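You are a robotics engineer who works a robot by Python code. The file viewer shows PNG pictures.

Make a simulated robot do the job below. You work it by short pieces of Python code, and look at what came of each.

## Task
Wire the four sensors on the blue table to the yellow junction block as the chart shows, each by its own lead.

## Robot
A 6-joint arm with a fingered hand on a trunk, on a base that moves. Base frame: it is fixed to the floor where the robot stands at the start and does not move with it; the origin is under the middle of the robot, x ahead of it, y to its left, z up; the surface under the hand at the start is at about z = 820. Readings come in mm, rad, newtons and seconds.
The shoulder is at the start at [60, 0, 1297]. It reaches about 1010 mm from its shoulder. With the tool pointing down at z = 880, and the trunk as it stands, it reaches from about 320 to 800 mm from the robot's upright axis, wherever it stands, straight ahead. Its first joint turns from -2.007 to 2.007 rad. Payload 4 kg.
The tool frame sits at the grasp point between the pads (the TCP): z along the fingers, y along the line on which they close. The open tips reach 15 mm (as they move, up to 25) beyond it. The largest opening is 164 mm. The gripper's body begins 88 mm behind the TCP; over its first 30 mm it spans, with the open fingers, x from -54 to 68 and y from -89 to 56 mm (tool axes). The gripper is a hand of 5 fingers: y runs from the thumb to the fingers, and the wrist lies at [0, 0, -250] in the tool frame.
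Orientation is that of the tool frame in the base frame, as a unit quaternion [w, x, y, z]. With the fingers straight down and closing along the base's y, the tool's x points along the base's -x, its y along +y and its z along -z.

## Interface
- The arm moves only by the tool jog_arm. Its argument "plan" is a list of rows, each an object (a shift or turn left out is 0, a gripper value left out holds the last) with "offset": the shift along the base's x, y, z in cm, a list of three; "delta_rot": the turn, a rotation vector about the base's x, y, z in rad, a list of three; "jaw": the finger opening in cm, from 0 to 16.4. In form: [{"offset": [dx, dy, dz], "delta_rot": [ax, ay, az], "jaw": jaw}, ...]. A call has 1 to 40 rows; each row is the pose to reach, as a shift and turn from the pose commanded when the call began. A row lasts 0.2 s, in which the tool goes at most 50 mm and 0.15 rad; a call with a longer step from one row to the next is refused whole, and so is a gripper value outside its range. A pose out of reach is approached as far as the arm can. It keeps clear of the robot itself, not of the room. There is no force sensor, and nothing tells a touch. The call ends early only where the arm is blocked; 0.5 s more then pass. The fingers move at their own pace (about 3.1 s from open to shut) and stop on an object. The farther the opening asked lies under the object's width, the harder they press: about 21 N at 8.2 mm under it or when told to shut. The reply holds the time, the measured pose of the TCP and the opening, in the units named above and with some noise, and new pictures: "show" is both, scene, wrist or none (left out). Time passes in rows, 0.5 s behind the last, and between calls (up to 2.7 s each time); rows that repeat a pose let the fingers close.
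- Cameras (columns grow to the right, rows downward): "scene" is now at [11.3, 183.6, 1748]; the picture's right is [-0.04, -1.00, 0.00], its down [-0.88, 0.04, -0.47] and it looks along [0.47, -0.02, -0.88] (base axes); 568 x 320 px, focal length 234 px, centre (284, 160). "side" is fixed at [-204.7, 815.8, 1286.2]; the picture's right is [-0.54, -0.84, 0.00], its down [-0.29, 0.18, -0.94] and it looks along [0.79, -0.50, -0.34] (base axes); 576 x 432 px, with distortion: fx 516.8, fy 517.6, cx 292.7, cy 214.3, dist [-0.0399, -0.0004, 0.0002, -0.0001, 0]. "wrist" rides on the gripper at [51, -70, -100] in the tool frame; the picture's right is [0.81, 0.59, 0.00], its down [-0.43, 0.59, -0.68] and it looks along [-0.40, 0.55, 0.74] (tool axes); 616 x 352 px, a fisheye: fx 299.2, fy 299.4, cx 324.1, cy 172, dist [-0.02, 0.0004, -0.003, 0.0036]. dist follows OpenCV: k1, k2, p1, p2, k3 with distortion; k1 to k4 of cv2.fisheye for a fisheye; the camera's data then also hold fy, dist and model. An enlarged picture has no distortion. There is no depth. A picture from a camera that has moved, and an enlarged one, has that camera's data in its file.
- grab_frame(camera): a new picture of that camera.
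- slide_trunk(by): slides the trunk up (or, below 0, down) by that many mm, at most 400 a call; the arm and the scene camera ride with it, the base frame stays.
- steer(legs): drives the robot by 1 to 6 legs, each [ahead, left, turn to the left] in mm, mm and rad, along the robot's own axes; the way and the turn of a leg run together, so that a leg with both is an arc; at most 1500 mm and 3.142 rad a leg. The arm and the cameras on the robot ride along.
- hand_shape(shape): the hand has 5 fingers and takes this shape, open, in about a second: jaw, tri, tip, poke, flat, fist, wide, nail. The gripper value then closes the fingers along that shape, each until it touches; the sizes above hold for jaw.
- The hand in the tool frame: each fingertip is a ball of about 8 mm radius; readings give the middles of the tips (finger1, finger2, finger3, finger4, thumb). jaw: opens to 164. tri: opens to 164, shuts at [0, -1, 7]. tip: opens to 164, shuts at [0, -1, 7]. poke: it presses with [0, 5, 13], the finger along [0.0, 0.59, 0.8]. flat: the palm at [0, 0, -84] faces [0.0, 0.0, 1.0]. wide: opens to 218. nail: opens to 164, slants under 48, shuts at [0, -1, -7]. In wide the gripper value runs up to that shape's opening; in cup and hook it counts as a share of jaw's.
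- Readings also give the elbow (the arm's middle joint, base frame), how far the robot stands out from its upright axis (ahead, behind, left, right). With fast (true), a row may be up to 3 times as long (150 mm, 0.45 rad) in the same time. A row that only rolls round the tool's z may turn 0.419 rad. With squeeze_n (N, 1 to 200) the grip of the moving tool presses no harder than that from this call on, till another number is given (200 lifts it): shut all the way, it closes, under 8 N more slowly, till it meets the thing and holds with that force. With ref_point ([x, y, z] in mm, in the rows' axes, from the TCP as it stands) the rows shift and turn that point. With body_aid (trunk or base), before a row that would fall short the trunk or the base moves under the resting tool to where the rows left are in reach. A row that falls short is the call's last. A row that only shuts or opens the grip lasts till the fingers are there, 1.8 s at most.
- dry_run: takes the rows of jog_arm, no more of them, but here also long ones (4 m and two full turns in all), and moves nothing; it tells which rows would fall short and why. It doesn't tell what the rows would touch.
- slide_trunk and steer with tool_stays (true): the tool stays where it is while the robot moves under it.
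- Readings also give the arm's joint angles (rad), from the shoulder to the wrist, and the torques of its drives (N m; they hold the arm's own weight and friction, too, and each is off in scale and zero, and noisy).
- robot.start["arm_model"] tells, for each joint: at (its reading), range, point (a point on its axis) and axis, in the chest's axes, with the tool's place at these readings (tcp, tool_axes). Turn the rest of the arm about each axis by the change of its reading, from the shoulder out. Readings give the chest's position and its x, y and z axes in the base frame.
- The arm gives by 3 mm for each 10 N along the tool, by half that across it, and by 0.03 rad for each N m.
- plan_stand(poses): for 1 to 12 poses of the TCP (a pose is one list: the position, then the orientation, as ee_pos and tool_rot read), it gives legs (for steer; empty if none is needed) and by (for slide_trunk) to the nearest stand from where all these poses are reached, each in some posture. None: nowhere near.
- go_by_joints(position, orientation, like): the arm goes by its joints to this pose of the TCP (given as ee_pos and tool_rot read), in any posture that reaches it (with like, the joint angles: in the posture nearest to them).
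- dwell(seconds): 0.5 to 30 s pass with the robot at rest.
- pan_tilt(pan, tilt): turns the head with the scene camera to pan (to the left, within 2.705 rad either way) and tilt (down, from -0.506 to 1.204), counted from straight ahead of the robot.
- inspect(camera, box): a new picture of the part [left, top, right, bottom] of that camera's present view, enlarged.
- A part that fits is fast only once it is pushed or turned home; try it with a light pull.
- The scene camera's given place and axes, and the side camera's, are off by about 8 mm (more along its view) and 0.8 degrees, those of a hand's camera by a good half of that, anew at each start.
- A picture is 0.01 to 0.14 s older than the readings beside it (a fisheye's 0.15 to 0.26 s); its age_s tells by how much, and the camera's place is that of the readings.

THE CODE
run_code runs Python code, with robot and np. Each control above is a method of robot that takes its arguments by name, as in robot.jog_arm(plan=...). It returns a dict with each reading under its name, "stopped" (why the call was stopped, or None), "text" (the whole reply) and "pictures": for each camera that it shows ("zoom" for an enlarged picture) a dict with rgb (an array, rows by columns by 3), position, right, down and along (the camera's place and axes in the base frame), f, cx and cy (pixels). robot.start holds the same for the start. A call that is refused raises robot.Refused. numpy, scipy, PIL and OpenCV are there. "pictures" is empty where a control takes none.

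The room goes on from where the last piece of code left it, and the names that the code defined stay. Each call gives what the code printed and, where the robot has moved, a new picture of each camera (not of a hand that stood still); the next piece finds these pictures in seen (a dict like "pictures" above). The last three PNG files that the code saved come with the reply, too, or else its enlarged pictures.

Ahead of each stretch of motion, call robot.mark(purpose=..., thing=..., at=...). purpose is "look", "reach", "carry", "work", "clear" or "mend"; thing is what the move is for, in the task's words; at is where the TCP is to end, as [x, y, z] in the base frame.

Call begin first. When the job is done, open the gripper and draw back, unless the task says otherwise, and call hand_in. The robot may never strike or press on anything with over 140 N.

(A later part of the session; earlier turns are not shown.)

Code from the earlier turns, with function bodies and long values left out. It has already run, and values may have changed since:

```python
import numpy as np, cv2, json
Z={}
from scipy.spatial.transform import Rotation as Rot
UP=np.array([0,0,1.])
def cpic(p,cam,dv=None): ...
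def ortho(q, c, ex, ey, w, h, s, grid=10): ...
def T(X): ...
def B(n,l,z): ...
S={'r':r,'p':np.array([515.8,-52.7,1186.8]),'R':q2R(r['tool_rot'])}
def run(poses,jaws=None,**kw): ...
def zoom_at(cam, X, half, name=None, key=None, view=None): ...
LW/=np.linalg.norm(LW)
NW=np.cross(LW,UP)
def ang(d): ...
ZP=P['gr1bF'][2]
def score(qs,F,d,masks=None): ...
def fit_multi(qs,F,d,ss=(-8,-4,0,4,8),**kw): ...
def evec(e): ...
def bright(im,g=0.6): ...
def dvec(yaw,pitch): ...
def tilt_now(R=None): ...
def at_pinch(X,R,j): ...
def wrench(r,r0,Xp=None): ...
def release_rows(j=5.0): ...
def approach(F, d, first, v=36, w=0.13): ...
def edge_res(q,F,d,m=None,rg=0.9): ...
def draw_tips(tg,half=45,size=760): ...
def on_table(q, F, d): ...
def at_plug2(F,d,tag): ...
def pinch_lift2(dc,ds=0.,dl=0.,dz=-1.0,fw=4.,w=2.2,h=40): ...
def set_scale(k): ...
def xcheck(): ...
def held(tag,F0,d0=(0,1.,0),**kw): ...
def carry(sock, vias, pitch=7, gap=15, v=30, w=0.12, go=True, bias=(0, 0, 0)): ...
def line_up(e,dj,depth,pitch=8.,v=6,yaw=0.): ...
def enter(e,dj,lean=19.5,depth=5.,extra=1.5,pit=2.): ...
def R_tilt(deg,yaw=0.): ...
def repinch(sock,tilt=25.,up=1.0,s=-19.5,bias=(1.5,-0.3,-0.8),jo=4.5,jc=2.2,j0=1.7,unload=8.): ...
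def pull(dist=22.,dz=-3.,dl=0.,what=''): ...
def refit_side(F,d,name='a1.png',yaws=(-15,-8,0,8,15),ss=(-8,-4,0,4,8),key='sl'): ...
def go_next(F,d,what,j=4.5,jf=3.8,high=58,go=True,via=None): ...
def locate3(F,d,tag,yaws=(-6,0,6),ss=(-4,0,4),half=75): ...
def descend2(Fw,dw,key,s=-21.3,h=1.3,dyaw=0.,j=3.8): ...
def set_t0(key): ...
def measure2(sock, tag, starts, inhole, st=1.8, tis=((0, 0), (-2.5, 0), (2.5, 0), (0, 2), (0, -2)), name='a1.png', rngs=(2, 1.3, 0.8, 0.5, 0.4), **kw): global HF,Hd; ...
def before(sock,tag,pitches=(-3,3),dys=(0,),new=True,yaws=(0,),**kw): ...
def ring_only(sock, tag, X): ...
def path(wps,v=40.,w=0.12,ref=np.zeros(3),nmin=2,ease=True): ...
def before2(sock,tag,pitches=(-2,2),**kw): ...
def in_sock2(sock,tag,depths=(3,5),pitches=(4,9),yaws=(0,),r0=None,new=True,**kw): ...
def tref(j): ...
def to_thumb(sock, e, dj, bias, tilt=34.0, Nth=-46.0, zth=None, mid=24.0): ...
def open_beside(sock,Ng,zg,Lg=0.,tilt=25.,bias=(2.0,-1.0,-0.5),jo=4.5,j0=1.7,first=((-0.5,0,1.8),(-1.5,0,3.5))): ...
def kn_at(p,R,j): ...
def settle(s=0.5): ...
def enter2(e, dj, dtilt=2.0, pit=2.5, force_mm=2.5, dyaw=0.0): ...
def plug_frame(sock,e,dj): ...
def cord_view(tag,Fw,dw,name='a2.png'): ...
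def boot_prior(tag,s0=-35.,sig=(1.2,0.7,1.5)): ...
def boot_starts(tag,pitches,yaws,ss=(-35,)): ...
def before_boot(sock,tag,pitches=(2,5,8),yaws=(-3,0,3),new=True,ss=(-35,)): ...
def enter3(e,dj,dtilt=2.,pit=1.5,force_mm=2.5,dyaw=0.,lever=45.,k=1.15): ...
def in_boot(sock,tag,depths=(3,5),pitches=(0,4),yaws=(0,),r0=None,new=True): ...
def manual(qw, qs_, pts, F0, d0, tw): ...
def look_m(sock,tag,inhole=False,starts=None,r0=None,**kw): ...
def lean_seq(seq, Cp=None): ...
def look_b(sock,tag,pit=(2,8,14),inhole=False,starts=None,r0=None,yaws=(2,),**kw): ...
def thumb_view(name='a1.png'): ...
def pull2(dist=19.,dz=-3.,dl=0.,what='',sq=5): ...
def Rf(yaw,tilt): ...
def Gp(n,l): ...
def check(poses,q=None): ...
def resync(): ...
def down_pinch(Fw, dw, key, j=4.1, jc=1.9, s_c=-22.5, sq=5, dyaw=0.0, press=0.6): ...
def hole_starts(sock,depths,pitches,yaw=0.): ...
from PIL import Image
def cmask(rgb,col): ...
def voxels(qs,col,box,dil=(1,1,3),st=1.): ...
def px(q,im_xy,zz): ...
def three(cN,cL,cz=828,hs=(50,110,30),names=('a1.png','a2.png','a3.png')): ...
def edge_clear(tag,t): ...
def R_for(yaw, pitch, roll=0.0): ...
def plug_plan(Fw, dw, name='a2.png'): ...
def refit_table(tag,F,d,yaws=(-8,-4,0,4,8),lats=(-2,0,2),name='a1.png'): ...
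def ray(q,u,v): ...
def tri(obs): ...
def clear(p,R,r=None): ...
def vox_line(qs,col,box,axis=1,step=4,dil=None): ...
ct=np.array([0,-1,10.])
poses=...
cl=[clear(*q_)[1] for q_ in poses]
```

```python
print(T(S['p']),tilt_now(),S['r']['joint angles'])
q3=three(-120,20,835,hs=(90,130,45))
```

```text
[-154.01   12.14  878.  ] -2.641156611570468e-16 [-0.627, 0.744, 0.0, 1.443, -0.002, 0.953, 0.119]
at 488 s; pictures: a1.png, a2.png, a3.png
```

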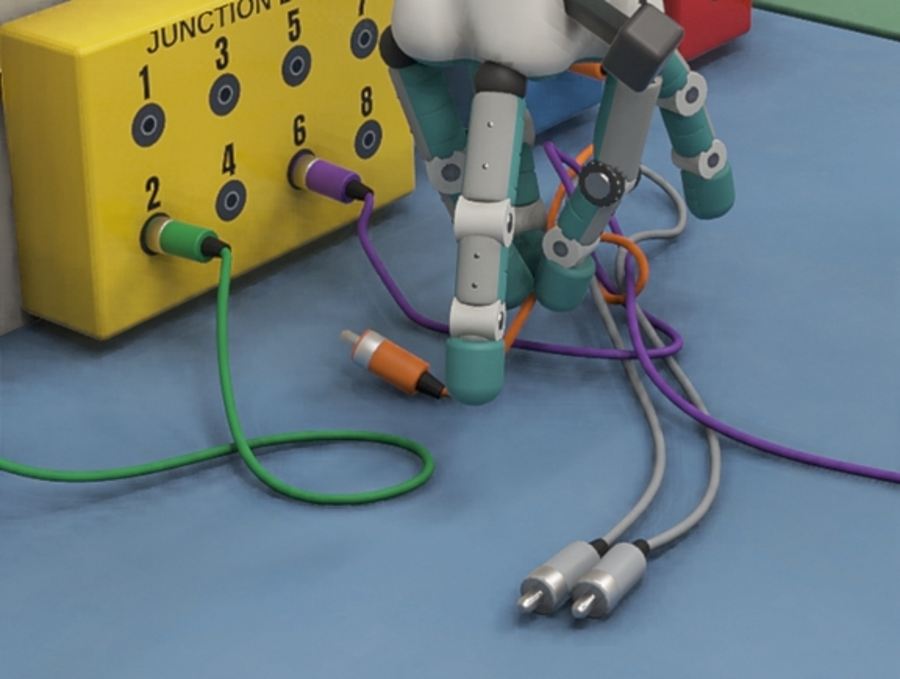

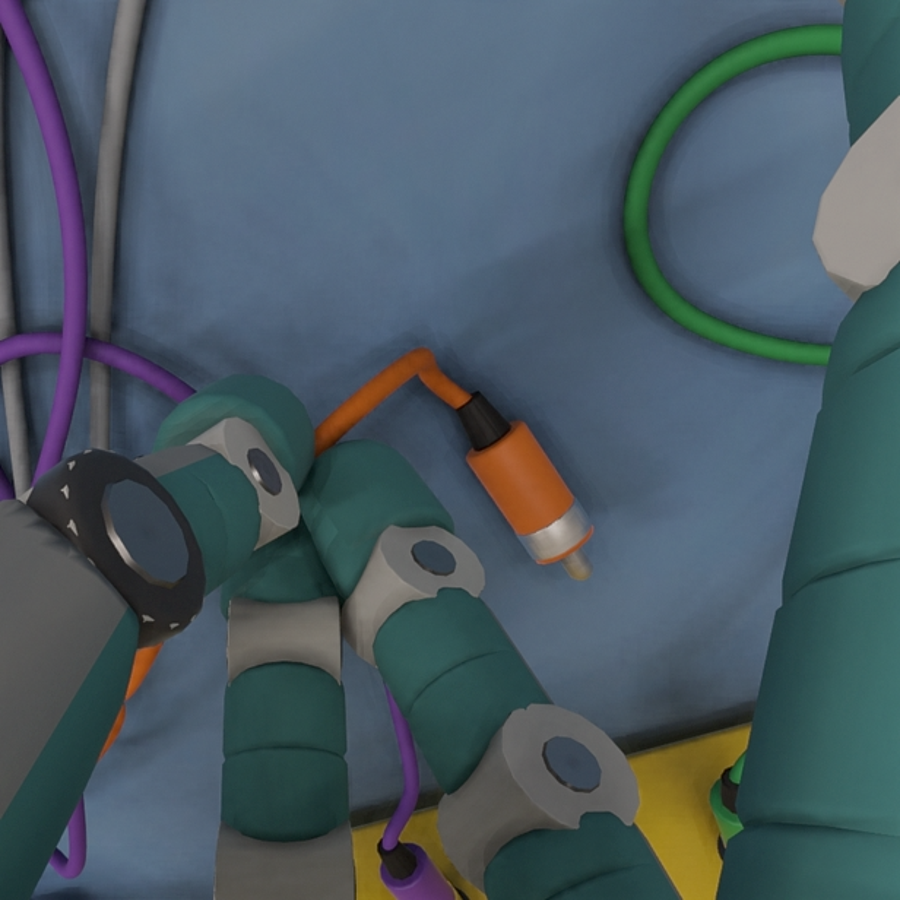

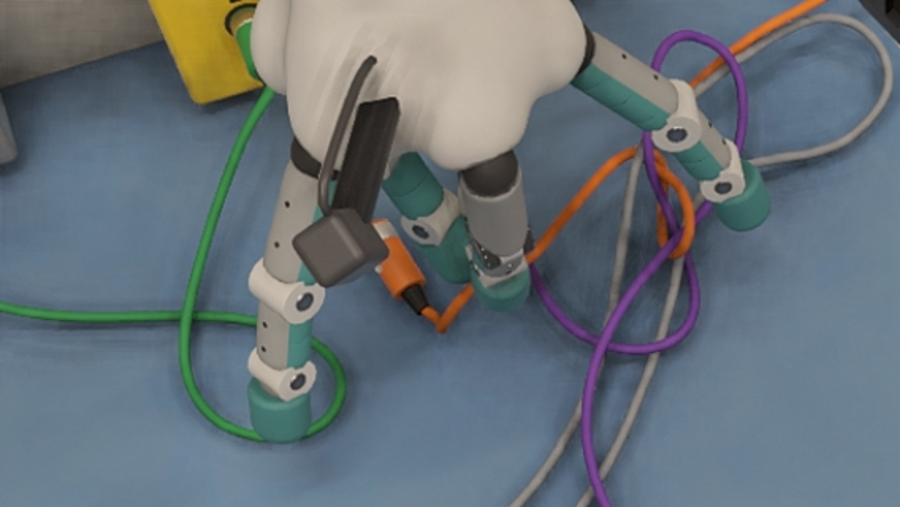

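```python
p0=S['p'].copy();R0=S['R'].copy()
tgt=p0+evec((10,8,12))
robot.mark(purpose='reach',thing='orange plug',at=tgt.tolist())
poses=[(p0,R0),(p0+evec((0,0,2)),R0),(p0+evec((3,3,8)),R0),(p0+evec((9,7,11.5)),R0),(tgt,R0)]
check(poses); print([clear(*q_,S['r175']) for q_ in poses])
run(poses,[3.7,None,None,None,None],squeeze_n=10)
q3=three(-120,20,835,hs=(90,130,45))
```

```text
5 rows; q min [-0.64  0.75  0.    1.38 -0.    0.95  0.12] max [-0.63  0.76  0.    1.44 -0.    1.    0.13] step [0.   0.01 0.   0.03 0.   0.02 0.  ]
[('plug_p6', 68.3), ('plug_p6', 69.1), ('plug_p6', 69.1), ('plug_p6', 66.1), ('plug_p6', 65.7)]
t 490.1 stopped None tcp(T) [-142.26   20.16  889.6 ] err [ 1.75  0.02 -0.4 ] rot err mrad [-1.72  1.02  5.91] w 38.1
  q [-0.64  0.76  0.    1.39 -0.    1.    0.13] tq [  1.4  -21.39   0.28  -9.8    0.     0.05   0.02] chest z 1098.3
  tips f2,f3,th [[16.3, 22.1, 6.5], [-16.4, 21.5, 6.5], [-0.2, -26.6, 6.5]]
at 490 s; pictures: scene, wrist, side, a1.png, a2.png, a3.png
```

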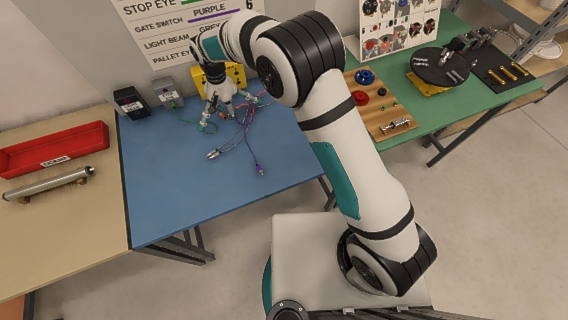

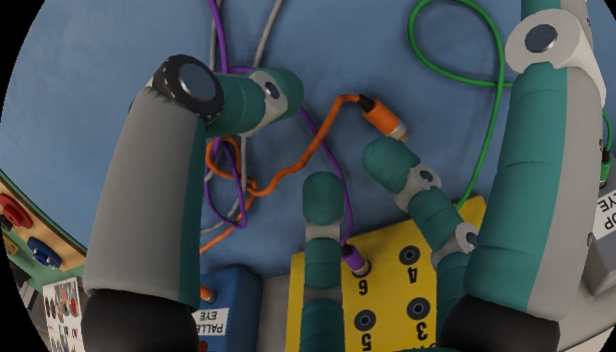

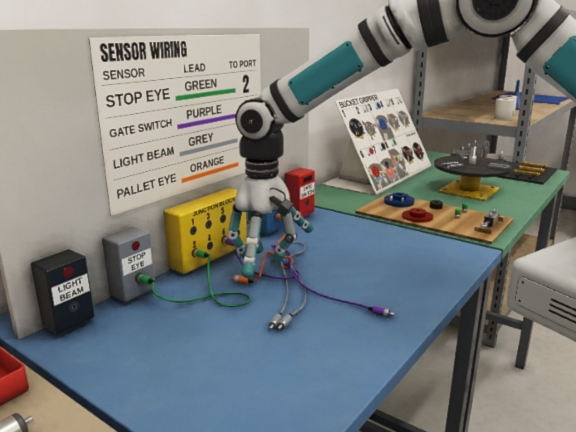

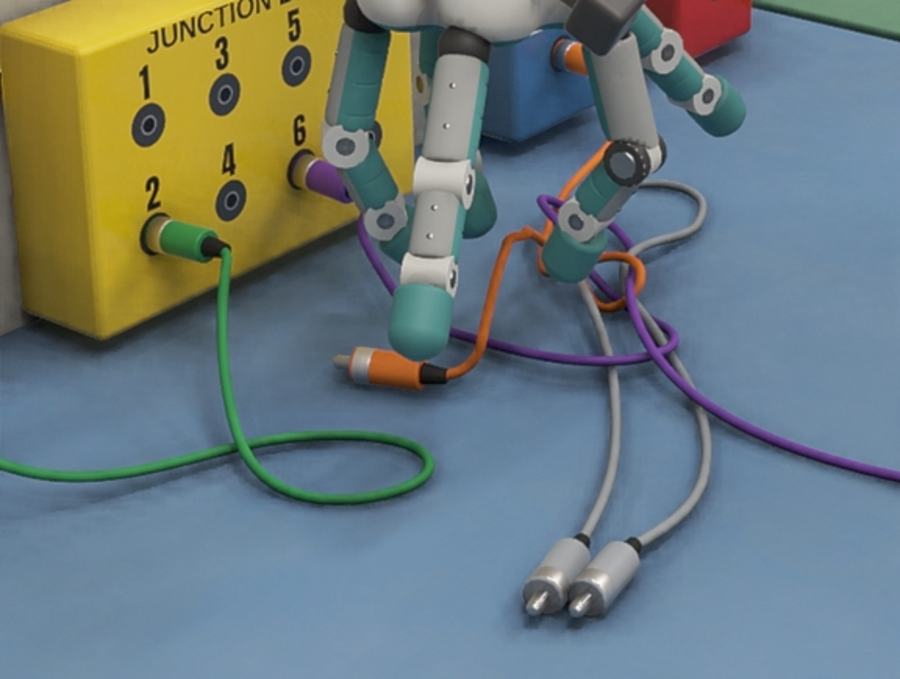

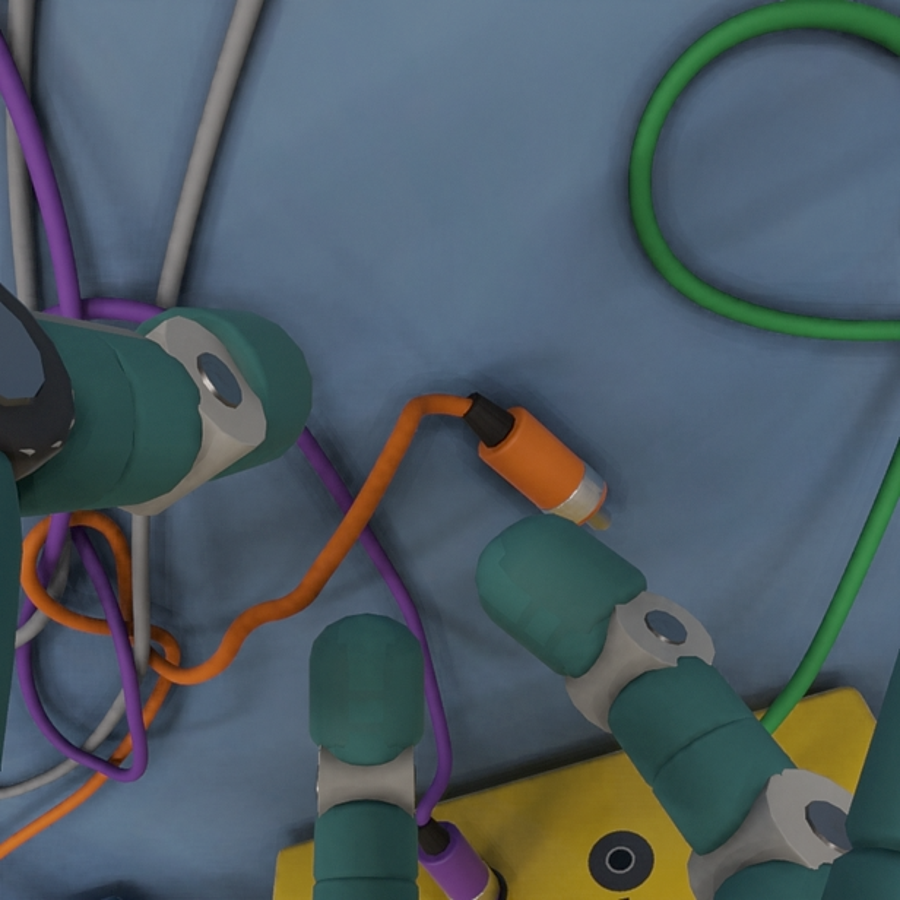

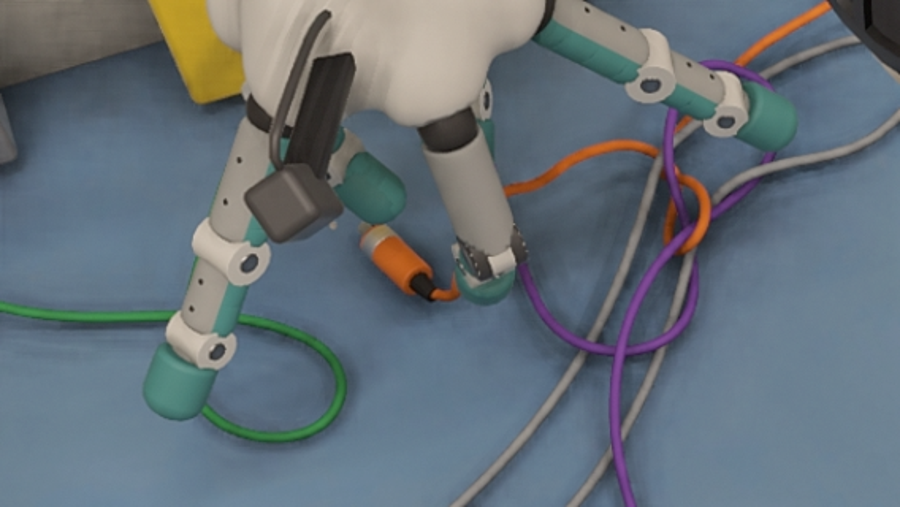

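```python
F0=B(-88,42,ZP); d0=dvec(22,0)
zoom_at('side',F0-14*d0,48,None,'s178')
qs=cpic(Z['s178'],'side')
Fw,dw=locate3(F0,d0,'178',yaws=(-10,0,10))
best=None
for dy in (-8,0,8):
    d1=Rot.from_rotvec(UP*np.radians(dy)).apply(dw)
    F_,d_=fit_multi([qs],Fw,d1,ss=(-4,0,4),flat=True,z=ZP,skip=()); sc=score([qs],F_,d_)
    if best is None or sc>best[0]: best=(sc,F_,d_)
print('side',T(best[1]),ang(best[2]))
plug_plan(Fw,dw)
```

```text
score 72 free dz 0.2
wrist [-89.74  45.88 827.47] [20.52  0.  ] rel guess [-0.16 -4.25  0.  ] picture-command [ 1.77 -0.73  0.58] picture-reading [ 0.02 -0.74  0.98]
side [-90.7   44.94 827.46] [18.87 -0.66]
at 490 s; pictures: a1.png, a2.png
```

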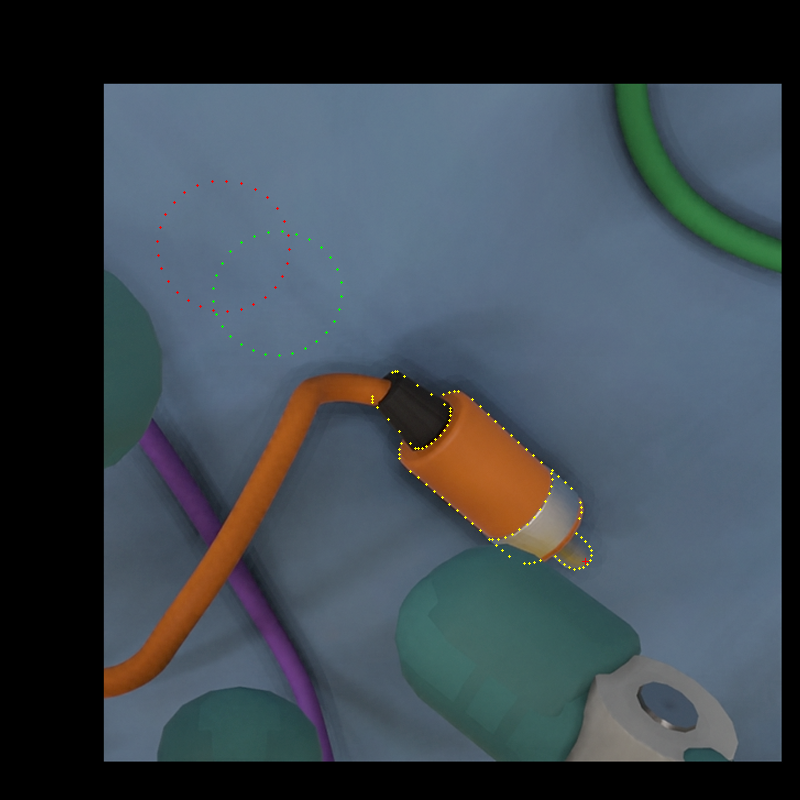

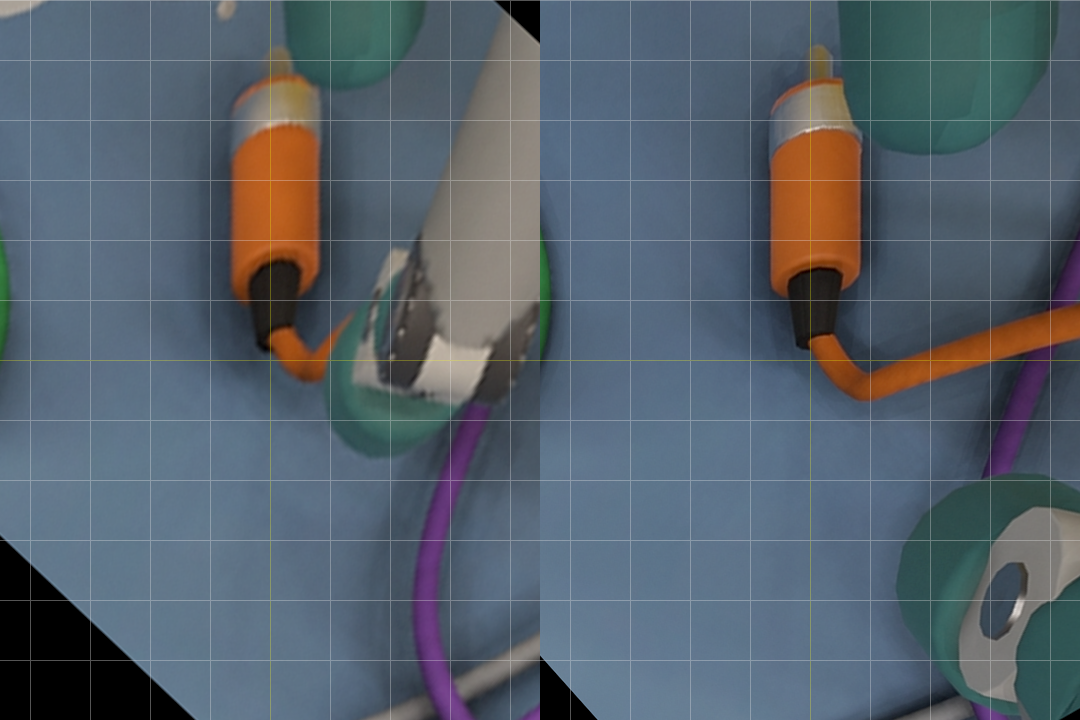

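```python
q3=three(-110,-50,840,hs=(100,150,50))
print(vox_line(q3,'orange',((-170,-40),(-130,40),(820,900)),axis=1,step=5))
```

```text
[(-130, [-64.0, 841.0]), (-125, [-67.0, 843.0]), (-120, [-69.0, 844.0]), (-115, [-72.0, 845.0]), (-110, [-78.0, 852.0]), (-90, [-77.0, 826.0]), (-85, [-81.0, 830.0]), (-80, [-124.0, 836.0]), (-75, [-135.0, 839.0]), (-70, [-142.0, 833.0]), (-65, [-125.0, 834.0]), (-60, [-106.0, 844.0]), (-55, [-104.0, 850.0]), (-50, [-103.0, 852.0]), (-45, [-104.0, 854.0]), (-40, [-107.0, 857.0]), (-35, [-111.0, 860.0]), (-30, [-114.0, 861.0]), (-25, [-116.0, 862.0]), (-20, [-118.0, 862.0]), (-15, [-120.0, 863.0]), (-10, [-123.0, 867.0]), (-5, [-126.0, 871.0]), (20, [-126.0, 829.0]), (25, [-134.0, 838.0]), (30, [-131.0, 833.0]), (35, [-108.0, 830.0])]
at 490 s; pictures: a1.png, a2.png, a3.png
```

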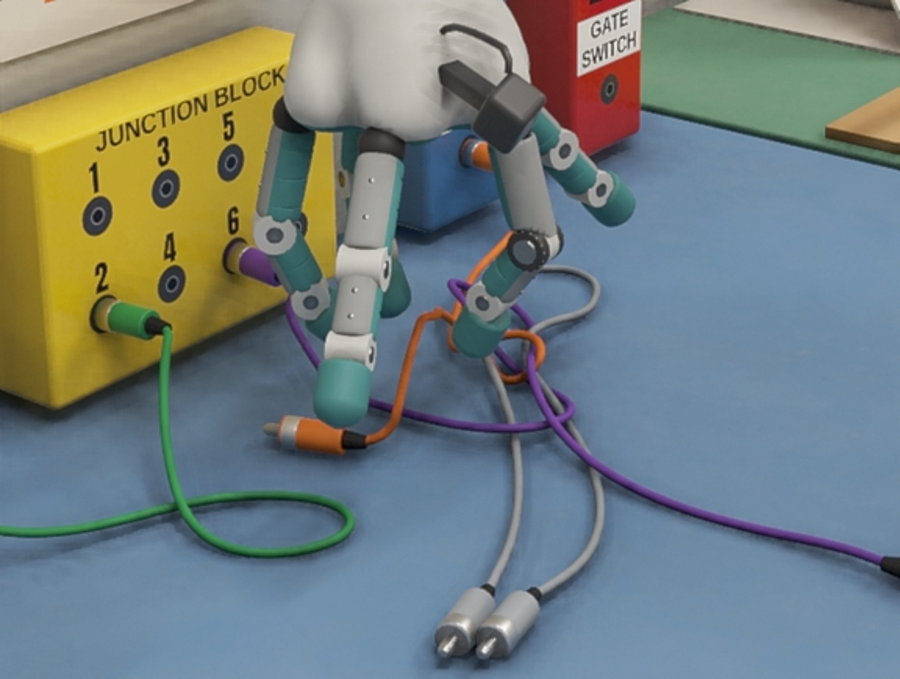

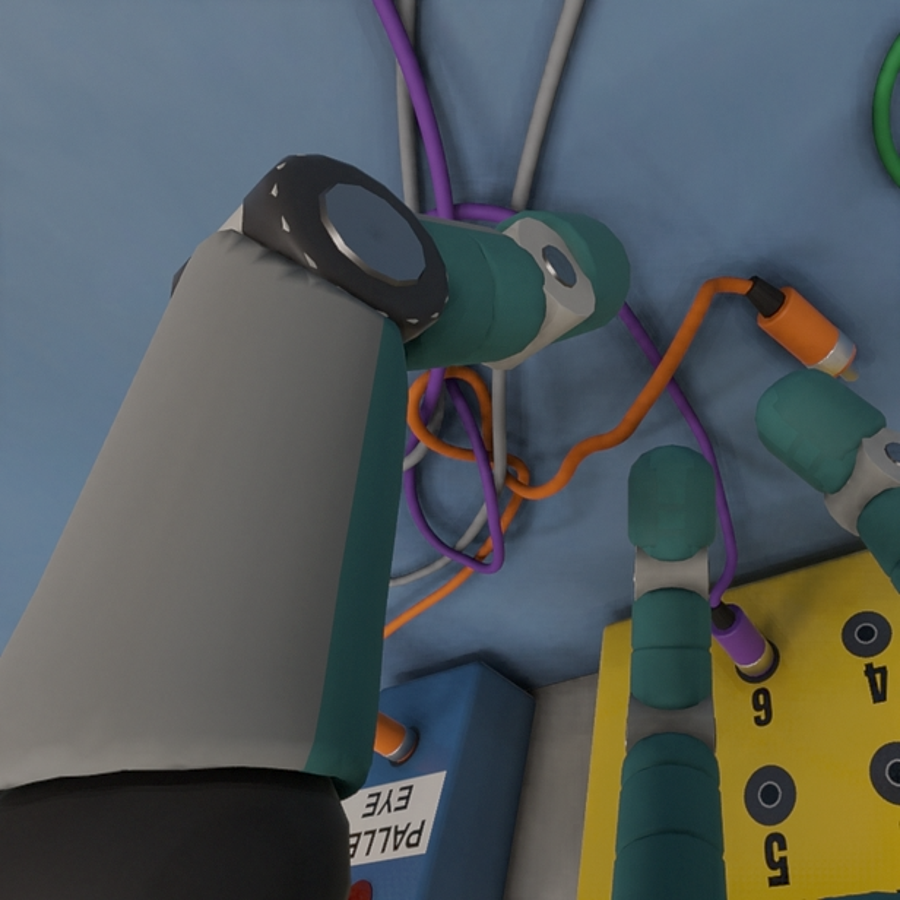

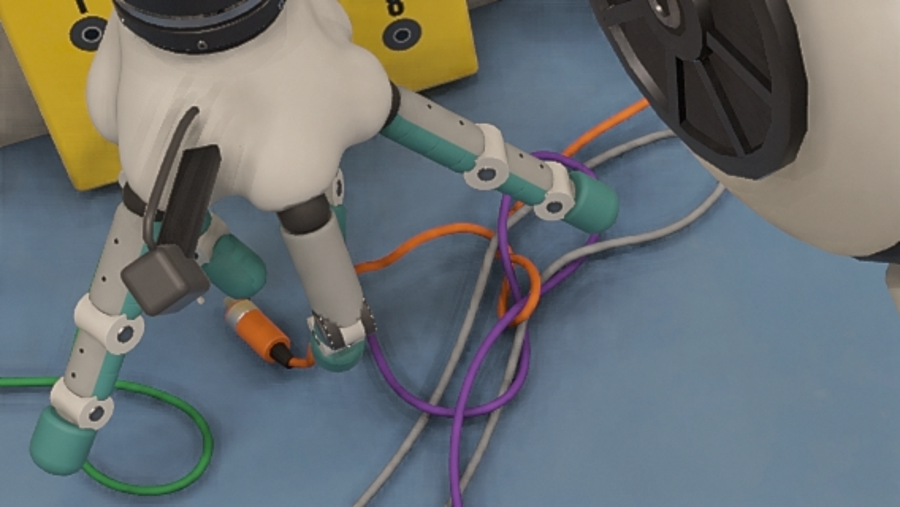

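```python
print(S['r']['fingertips'])
def land(Fw,dw,yaw,s=-20.,z=829.,j=3.7,r=None):
    R=Rf(yaw,0); X=Fw+s*dw; X=X+(z-X[2])*UP; p,_=at_pinch(X,R,j)
    return p,R,[p+R@np.array(t) for t in (r or S['r'])['fingertips']]
ims=[]
for q in (q3[2],q3[1]):
    C=B(-140,0,824); im=bright(ortho(q,C,-LW,-NW,300,220,3,grid=20),0.8).copy()
    for yaw,col in ((17.5,(255,0,0)),(10,(255,255,0)),(24,(0,255,255))):
        p,R,tips=land(Fw,dw,yaw)
        if q is q3[2]: print(yaw,[T(t).round(0).tolist() for t in tips])
        for t in tips:
            cv2.circle(im,(int(450-3*((t-C)@LW)),int(330-3*((t-C)@NW))),28,col,1)
    ims.append(im)
Image.fromarray(np.vstack(ims)).save('a1.png')
```

```text
[[112.5, -36.2, -9.7], [16.3, 22.1, 6.5], [-16.4, 21.5, 6.5], [-112.8, -37.3, -10.8], [-0.2, -26.6, 6.5]]
17.5 [[-197.0, 129.0, 846.0], [-113.0, 55.0, 829.0], [-103.0, 23.0, 829.0], [-131.0, -86.0, 847.0], [-154.0, 24.0, 829.0]]
10 [[-185.0, 140.0, 846.0], [-111.0, 55.0, 829.0], [-106.0, 23.0, 829.0], [-147.0, -82.0, 847.0], [-156.0, 30.0, 829.0]]
24 [[-207.0, 118.0, 846.0], [-114.0, 54.0, 829.0], [-102.0, 24.0, 829.0], [-116.0, -88.0, 847.0], [-152.0, 19.0, 829.0]]
at 490 s; pictures: a1.png
```

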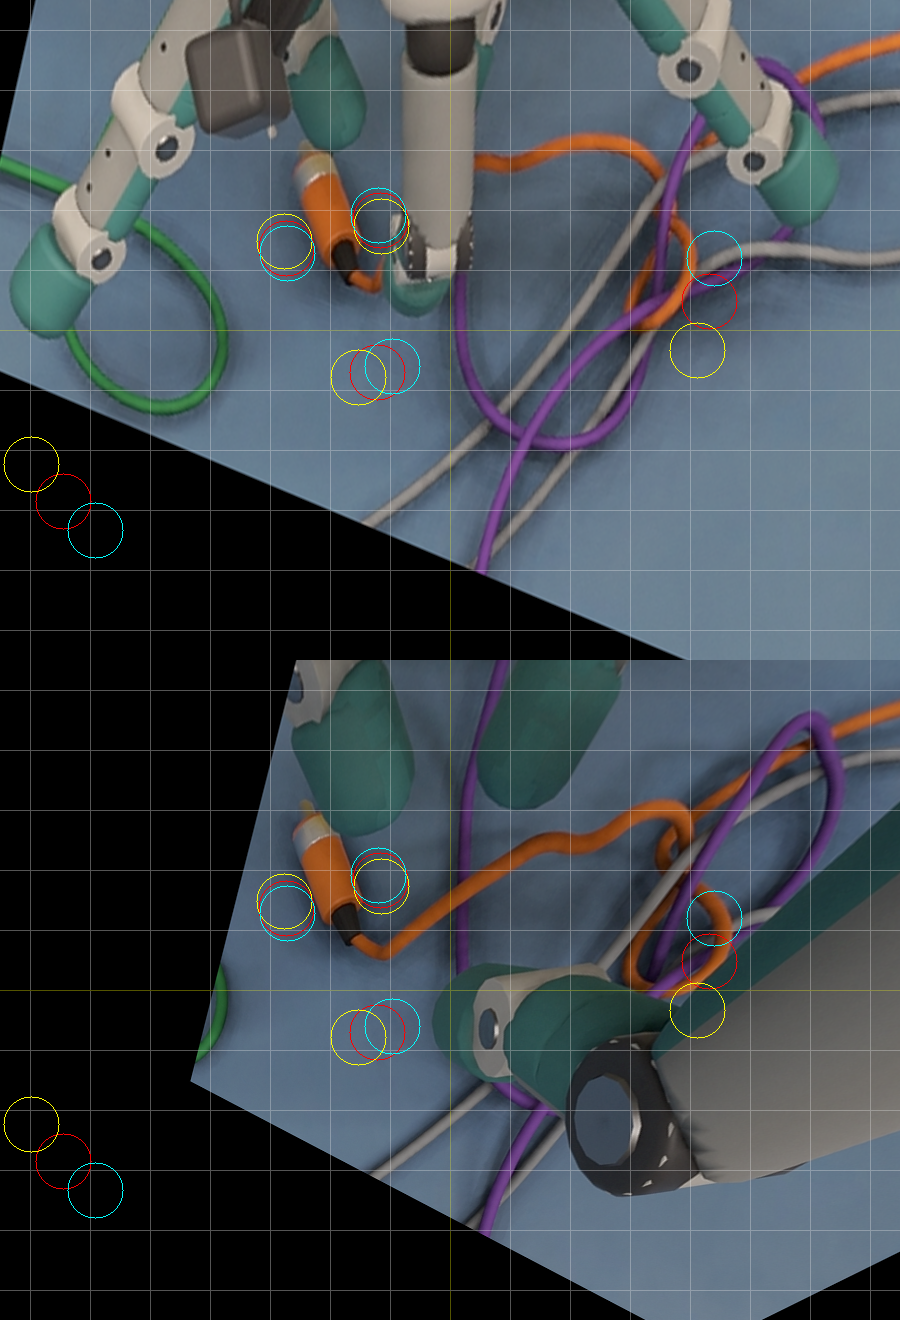

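```python
p1,R1,_=land(Fw,dw,17.,s=-20,z=847.)
p1=p1-evec((1.3,-0.3,-0.5))
robot.mark(purpose='reach',thing='orange plug',at=(p1-18*UP).tolist())
pm=S['p']+0.75*(p1-S['p']); pm[2]=S['p'][2]-14
poses=path([(pm,Rf(14.5,0)),(p1,R1)],v=30,w=0.1)
check(poses); print(min((clear(*q_) for q_ in poses),key=lambda a:a[1]))
run(poses)
Fw,dw=locate3(Fw,dw,'179')
plug_plan(Fw,dw)
```

```text
4 rows; q min [-0.65  0.79  0.    1.31 -0.    0.97 -0.01] max [-0.64  0.86  0.    1.35 -0.    1.    0.08] step [0.01 0.04 0.   0.03 0.   0.02 0.06]
('plug_p6', 46.0)
t 491.0 stopped None tcp(T) [-129.05   32.67  854.3 ] err [ 1.17 -0.25  0.  ] rot err mrad [-1.83  5.35  1.05] w 38.1
  q [-0.65  0.85  0.    1.31  0.01  0.98 -0.02] tq [  0.2  -21.91   0.81  -9.45   0.09  -0.07  -0.06] chest z 1098.4
  tips f2,f3,th [[16.3, 22.1, 6.5], [-16.4, 21.5, 6.5], [-0.2, -26.6, 6.5]]
score 54 free dz -4.7
wrist [-94.77  48.55 827.47] [20.41  0.  ] rel guess [-3.77 -4.26  0.  ] picture-command [ 0.28  1.71 -1.37] picture-reading [-0.89  1.96 -1.37]
at 491 s; pictures: scene, wrist, side, a1.png, a2.png
```

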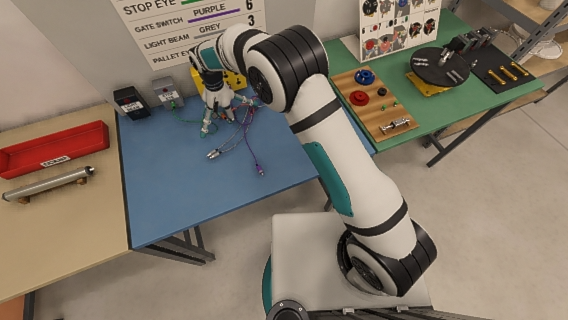

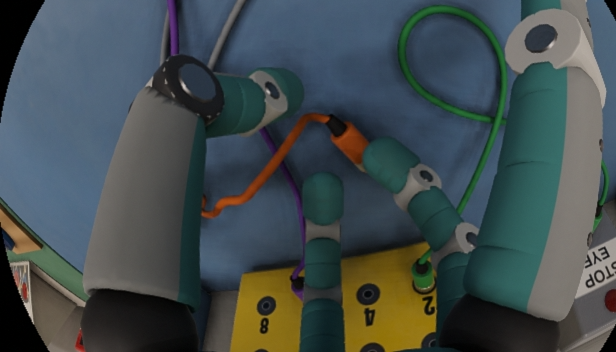

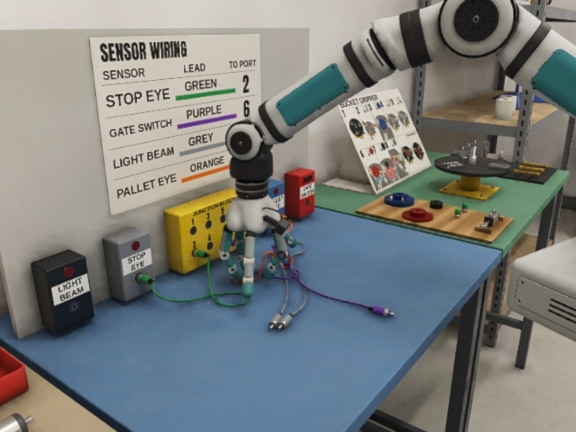

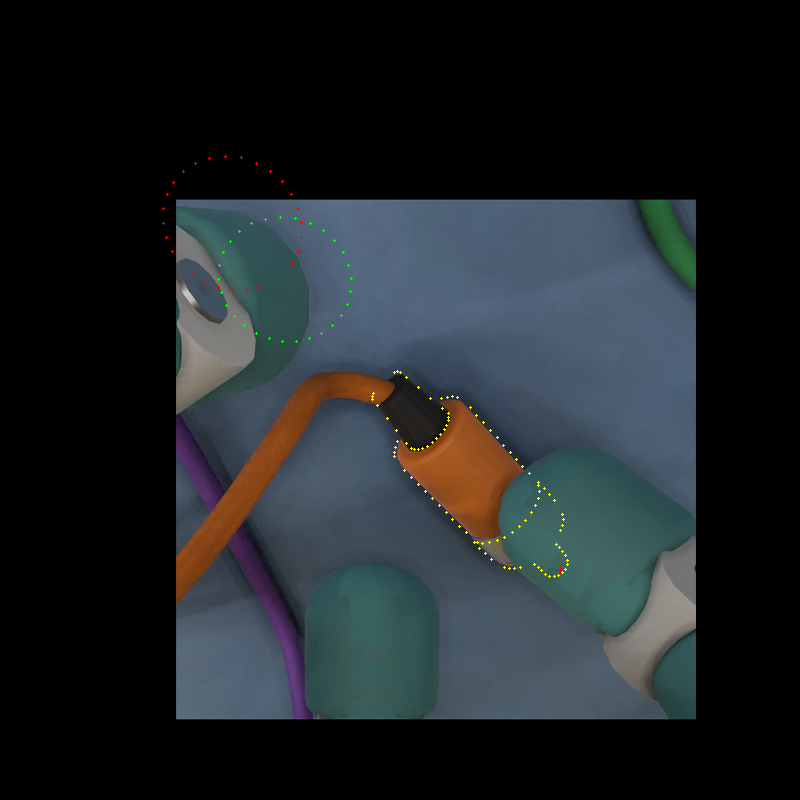

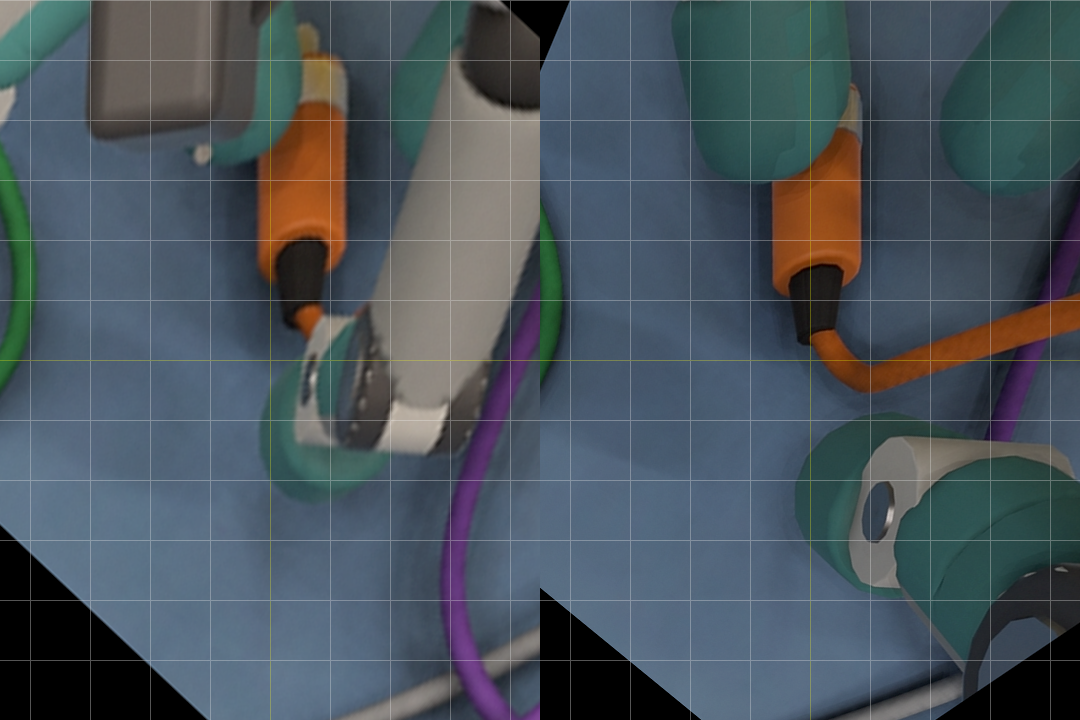

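```python
r=robot.grab_frame(camera='wrist'); print(r.keys())
Fw,dw=locate3(B(-89.7,45.9,ZP),dvec(20.5,0),'180')
plug_plan(Fw,dw)
```

```text
dict_keys(['stopped', 'text', 'taken', 'pictures'])
score 54 free dz -4.7
wrist [-94.77  48.55 827.47] [20.41  0.  ] rel guess [-3.82 -4.25  0.  ] picture-command [ 0.28  1.71 -1.37] picture-reading [-0.89  1.96 -1.37]
at 491 s; pictures: a1.png, a2.png
```

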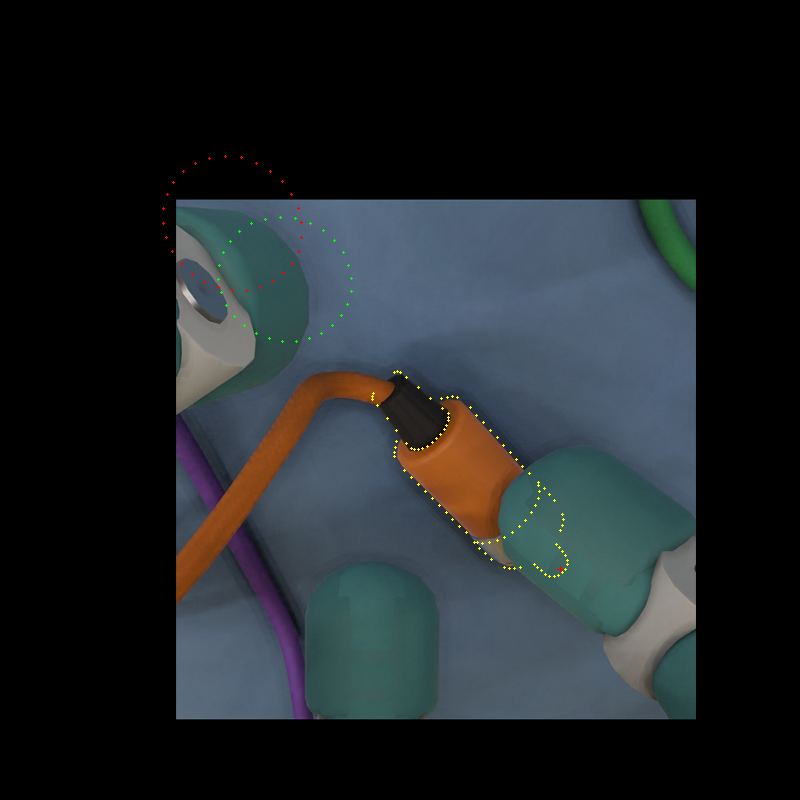

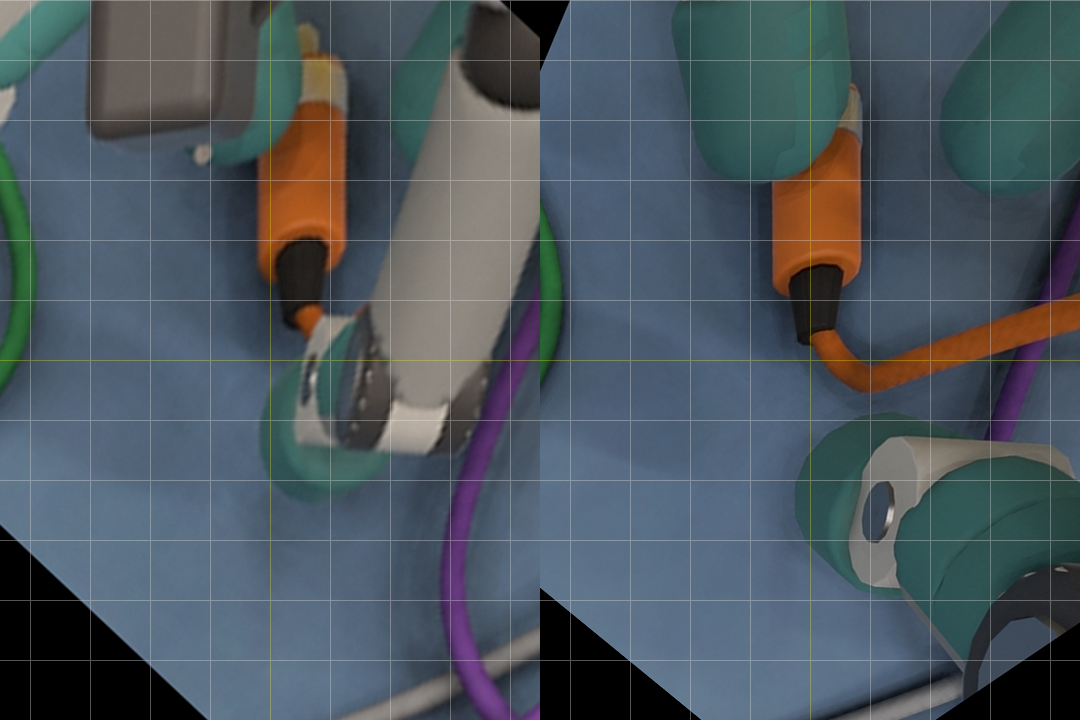

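```python
settle(0.5)
Fw,dw=locate3(B(-89.7,45.9,ZP),dvec(20.5,0),'181')
plug_plan(Fw,dw)
```

```text
t 491.5 stopped None tcp(T) [-130.89   33.16  852.9 ] err [-0.68  0.24 -1.4 ] rot err mrad [-0.04  4.47  1.05] w 38.1
  q [-0.65  0.85  0.    1.31  0.01  0.97 -0.02] tq [  1.46 -22.31  -0.13  -8.64  -0.02  -0.02   0.03] chest z 1098.3
  tips f2,f3,th [[16.3, 22.1, 6.5], [-16.4, 21.5, 6.5], [-0.2, -26.6, 6.5]]
score 58 free dz 0.6
wrist [-91.73  46.08 827.47] [20.19  0.  ] rel guess [-1.84 -0.88  0.  ] picture-command [-0.33  1.38 -1.34] picture-reading [0.35 1.13 0.06]
at 492 s; pictures: scene, wrist, side, a1.png, a2.png
```

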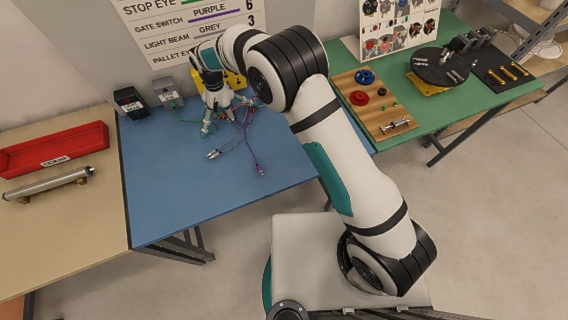

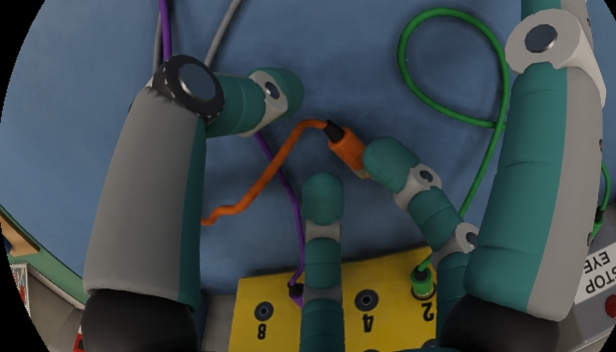

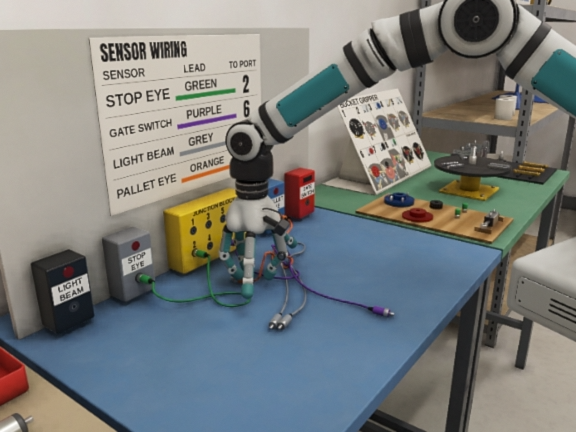

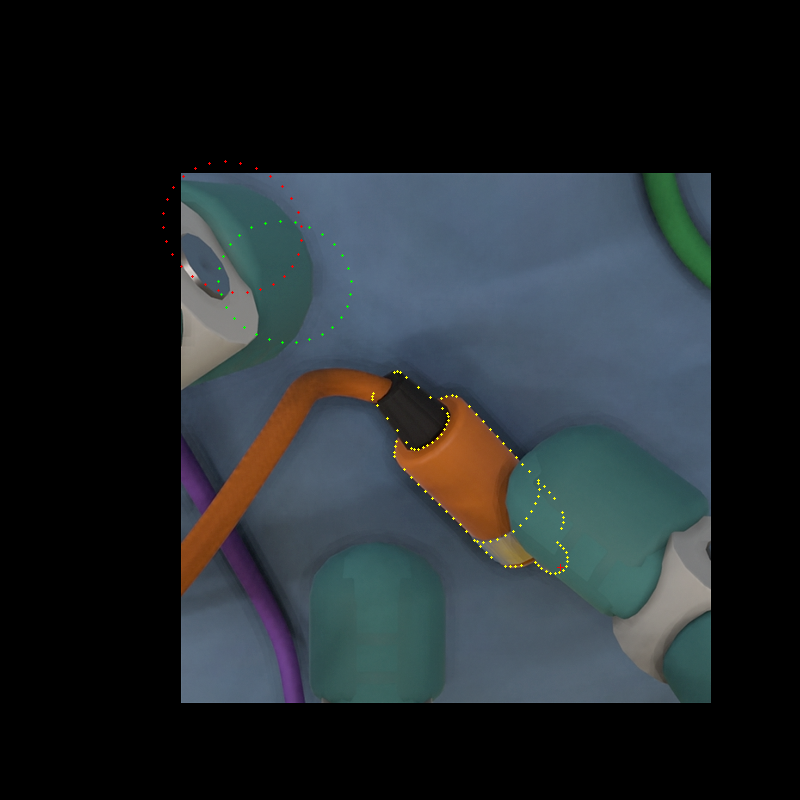

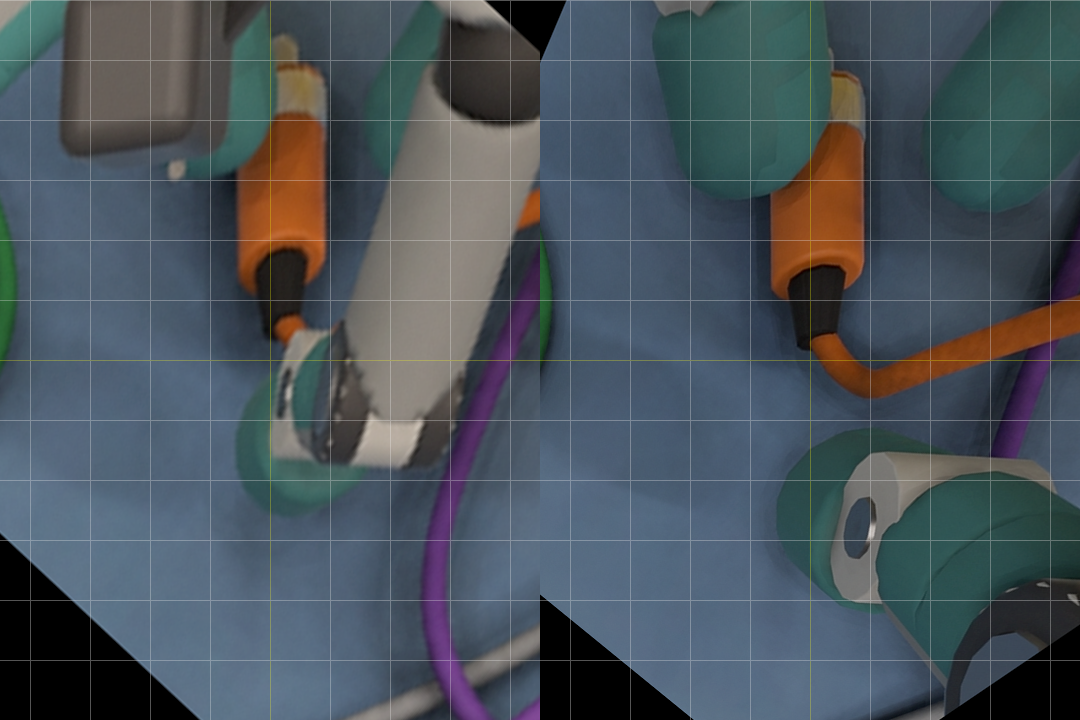

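```python
robot.mark(purpose='reach',thing='orange plug',at=(S['p']-18*UP).tolist())
down_pinch(Fw,dw,'w181',j=3.7,jc=2.15,s_c=-21.,sq=7,dyaw=1.0)
settle(1)
zoom_at('wrist',Fw-18*dw,60,None,'w182','w182'); S['r182']=S['r']
F2,d2=refit_table('182',Fw,dw)
print(T(F2),ang(d2))
```

```text
move [ -0.86   1.09 -17.68]
7 rows; q min [-0.65  0.86  0.    1.31 -0.    0.94 -0.03] max [-0.65  0.88  0.    1.31 -0.    0.97 -0.02] step [0.   0.01 0.   0.   0.   0.01 0.01]
t 497.9 stopped None tcp(T) [-130.07   31.67  835.4 ] err [ 0.46  0.43 -1.22] rot err mrad [-1.02  7.14 -2.11] w 26.6
  q [-0.64  0.88  0.    1.31  0.    0.95 -0.04] tq [  1.47 -22.22   0.18  -9.34   0.12  -0.06  -0.04] chest z 1098.3
  tips f2,f3,th [[13.1, 13.5, 5.7], [-13.3, 14.1, 5.5], [0.2, -14.2, 3.7]]
t 498.9 stopped None tcp(T) [-130.11   31.58  835.4 ] err [ 0.43  0.34 -1.22] rot err mrad [-1.02  7.14 -2.11] w 26.6
  q [-0.64  0.88  0.    1.31  0.    0.95 -0.04] tq [  1.04 -22.04   0.52  -8.03   0.12  -0.02  -0.08] chest z 1098.3
  tips f2,f3,th [[13.1, 13.5, 5.7], [-13.3, 14.1, 5.5], [0.2, -14.2, 3.7]]
score 20 free dz 0.5
tips rel plug (s,right,up) [[-20.3, -15.0, 1.9], [-22.4, 11.4, 2.0], [-49.1, -5.0, 4.0]] in hand [ 0.32 35.28  7.42] [ 0.1   0.99 -0.01]
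[-96.25  42.99 827.47] [23.91  0.  ]
at 499 s; pictures: scene, wrist, side, a1.png
```

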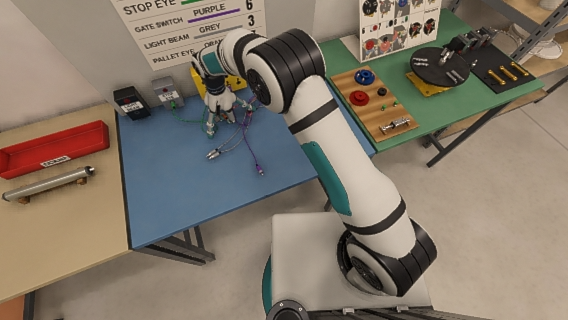

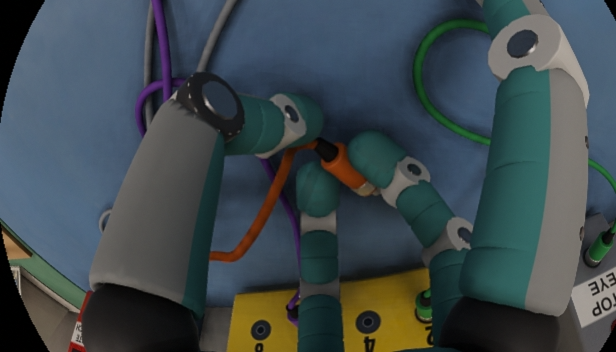

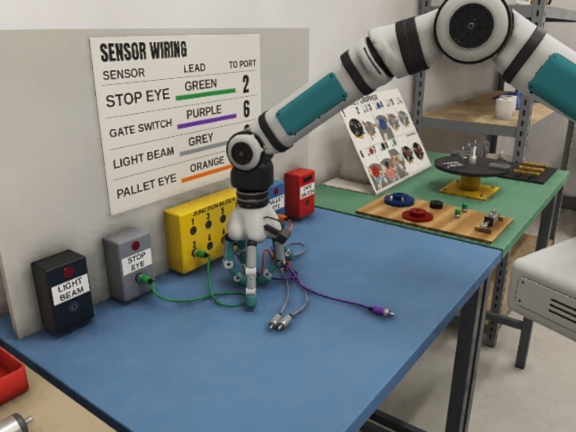

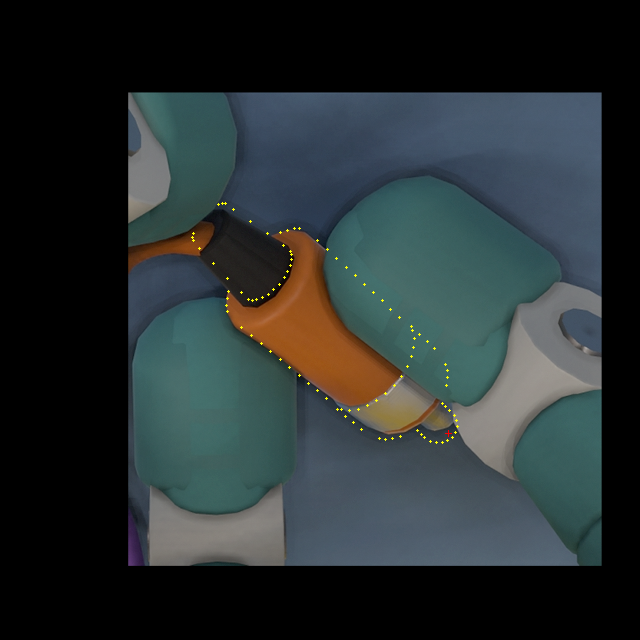

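```python
print(S['r']['fingertips'])
X=F2-20*d2
zs=zoom_at('side',X,40,None,'s182'); zw=zoom_at('wrist',X,70,None); zc=zoom_at('scene',X,18,None)
for z_,n in ((zs,'a1.png'),(zw,'a2.png'),(zc,'a3.png')):
    im=Image.fromarray(bright(z_['rgb'],0.7)); k=900/max(im.size); im.resize((int(im.size[0]*k),int(im.size[1]*k)),Image.BICUBIC).save(n)
```

```text
[[88.9, -28.4, 5.3], [13.1, 13.5, 5.7], [-13.3, 14.1, 5.5], [-101.9, -32.8, -1.2], [0.2, -14.2, 3.7]]
at 499 s; pictures: a1.png, a2.png, a3.png
```

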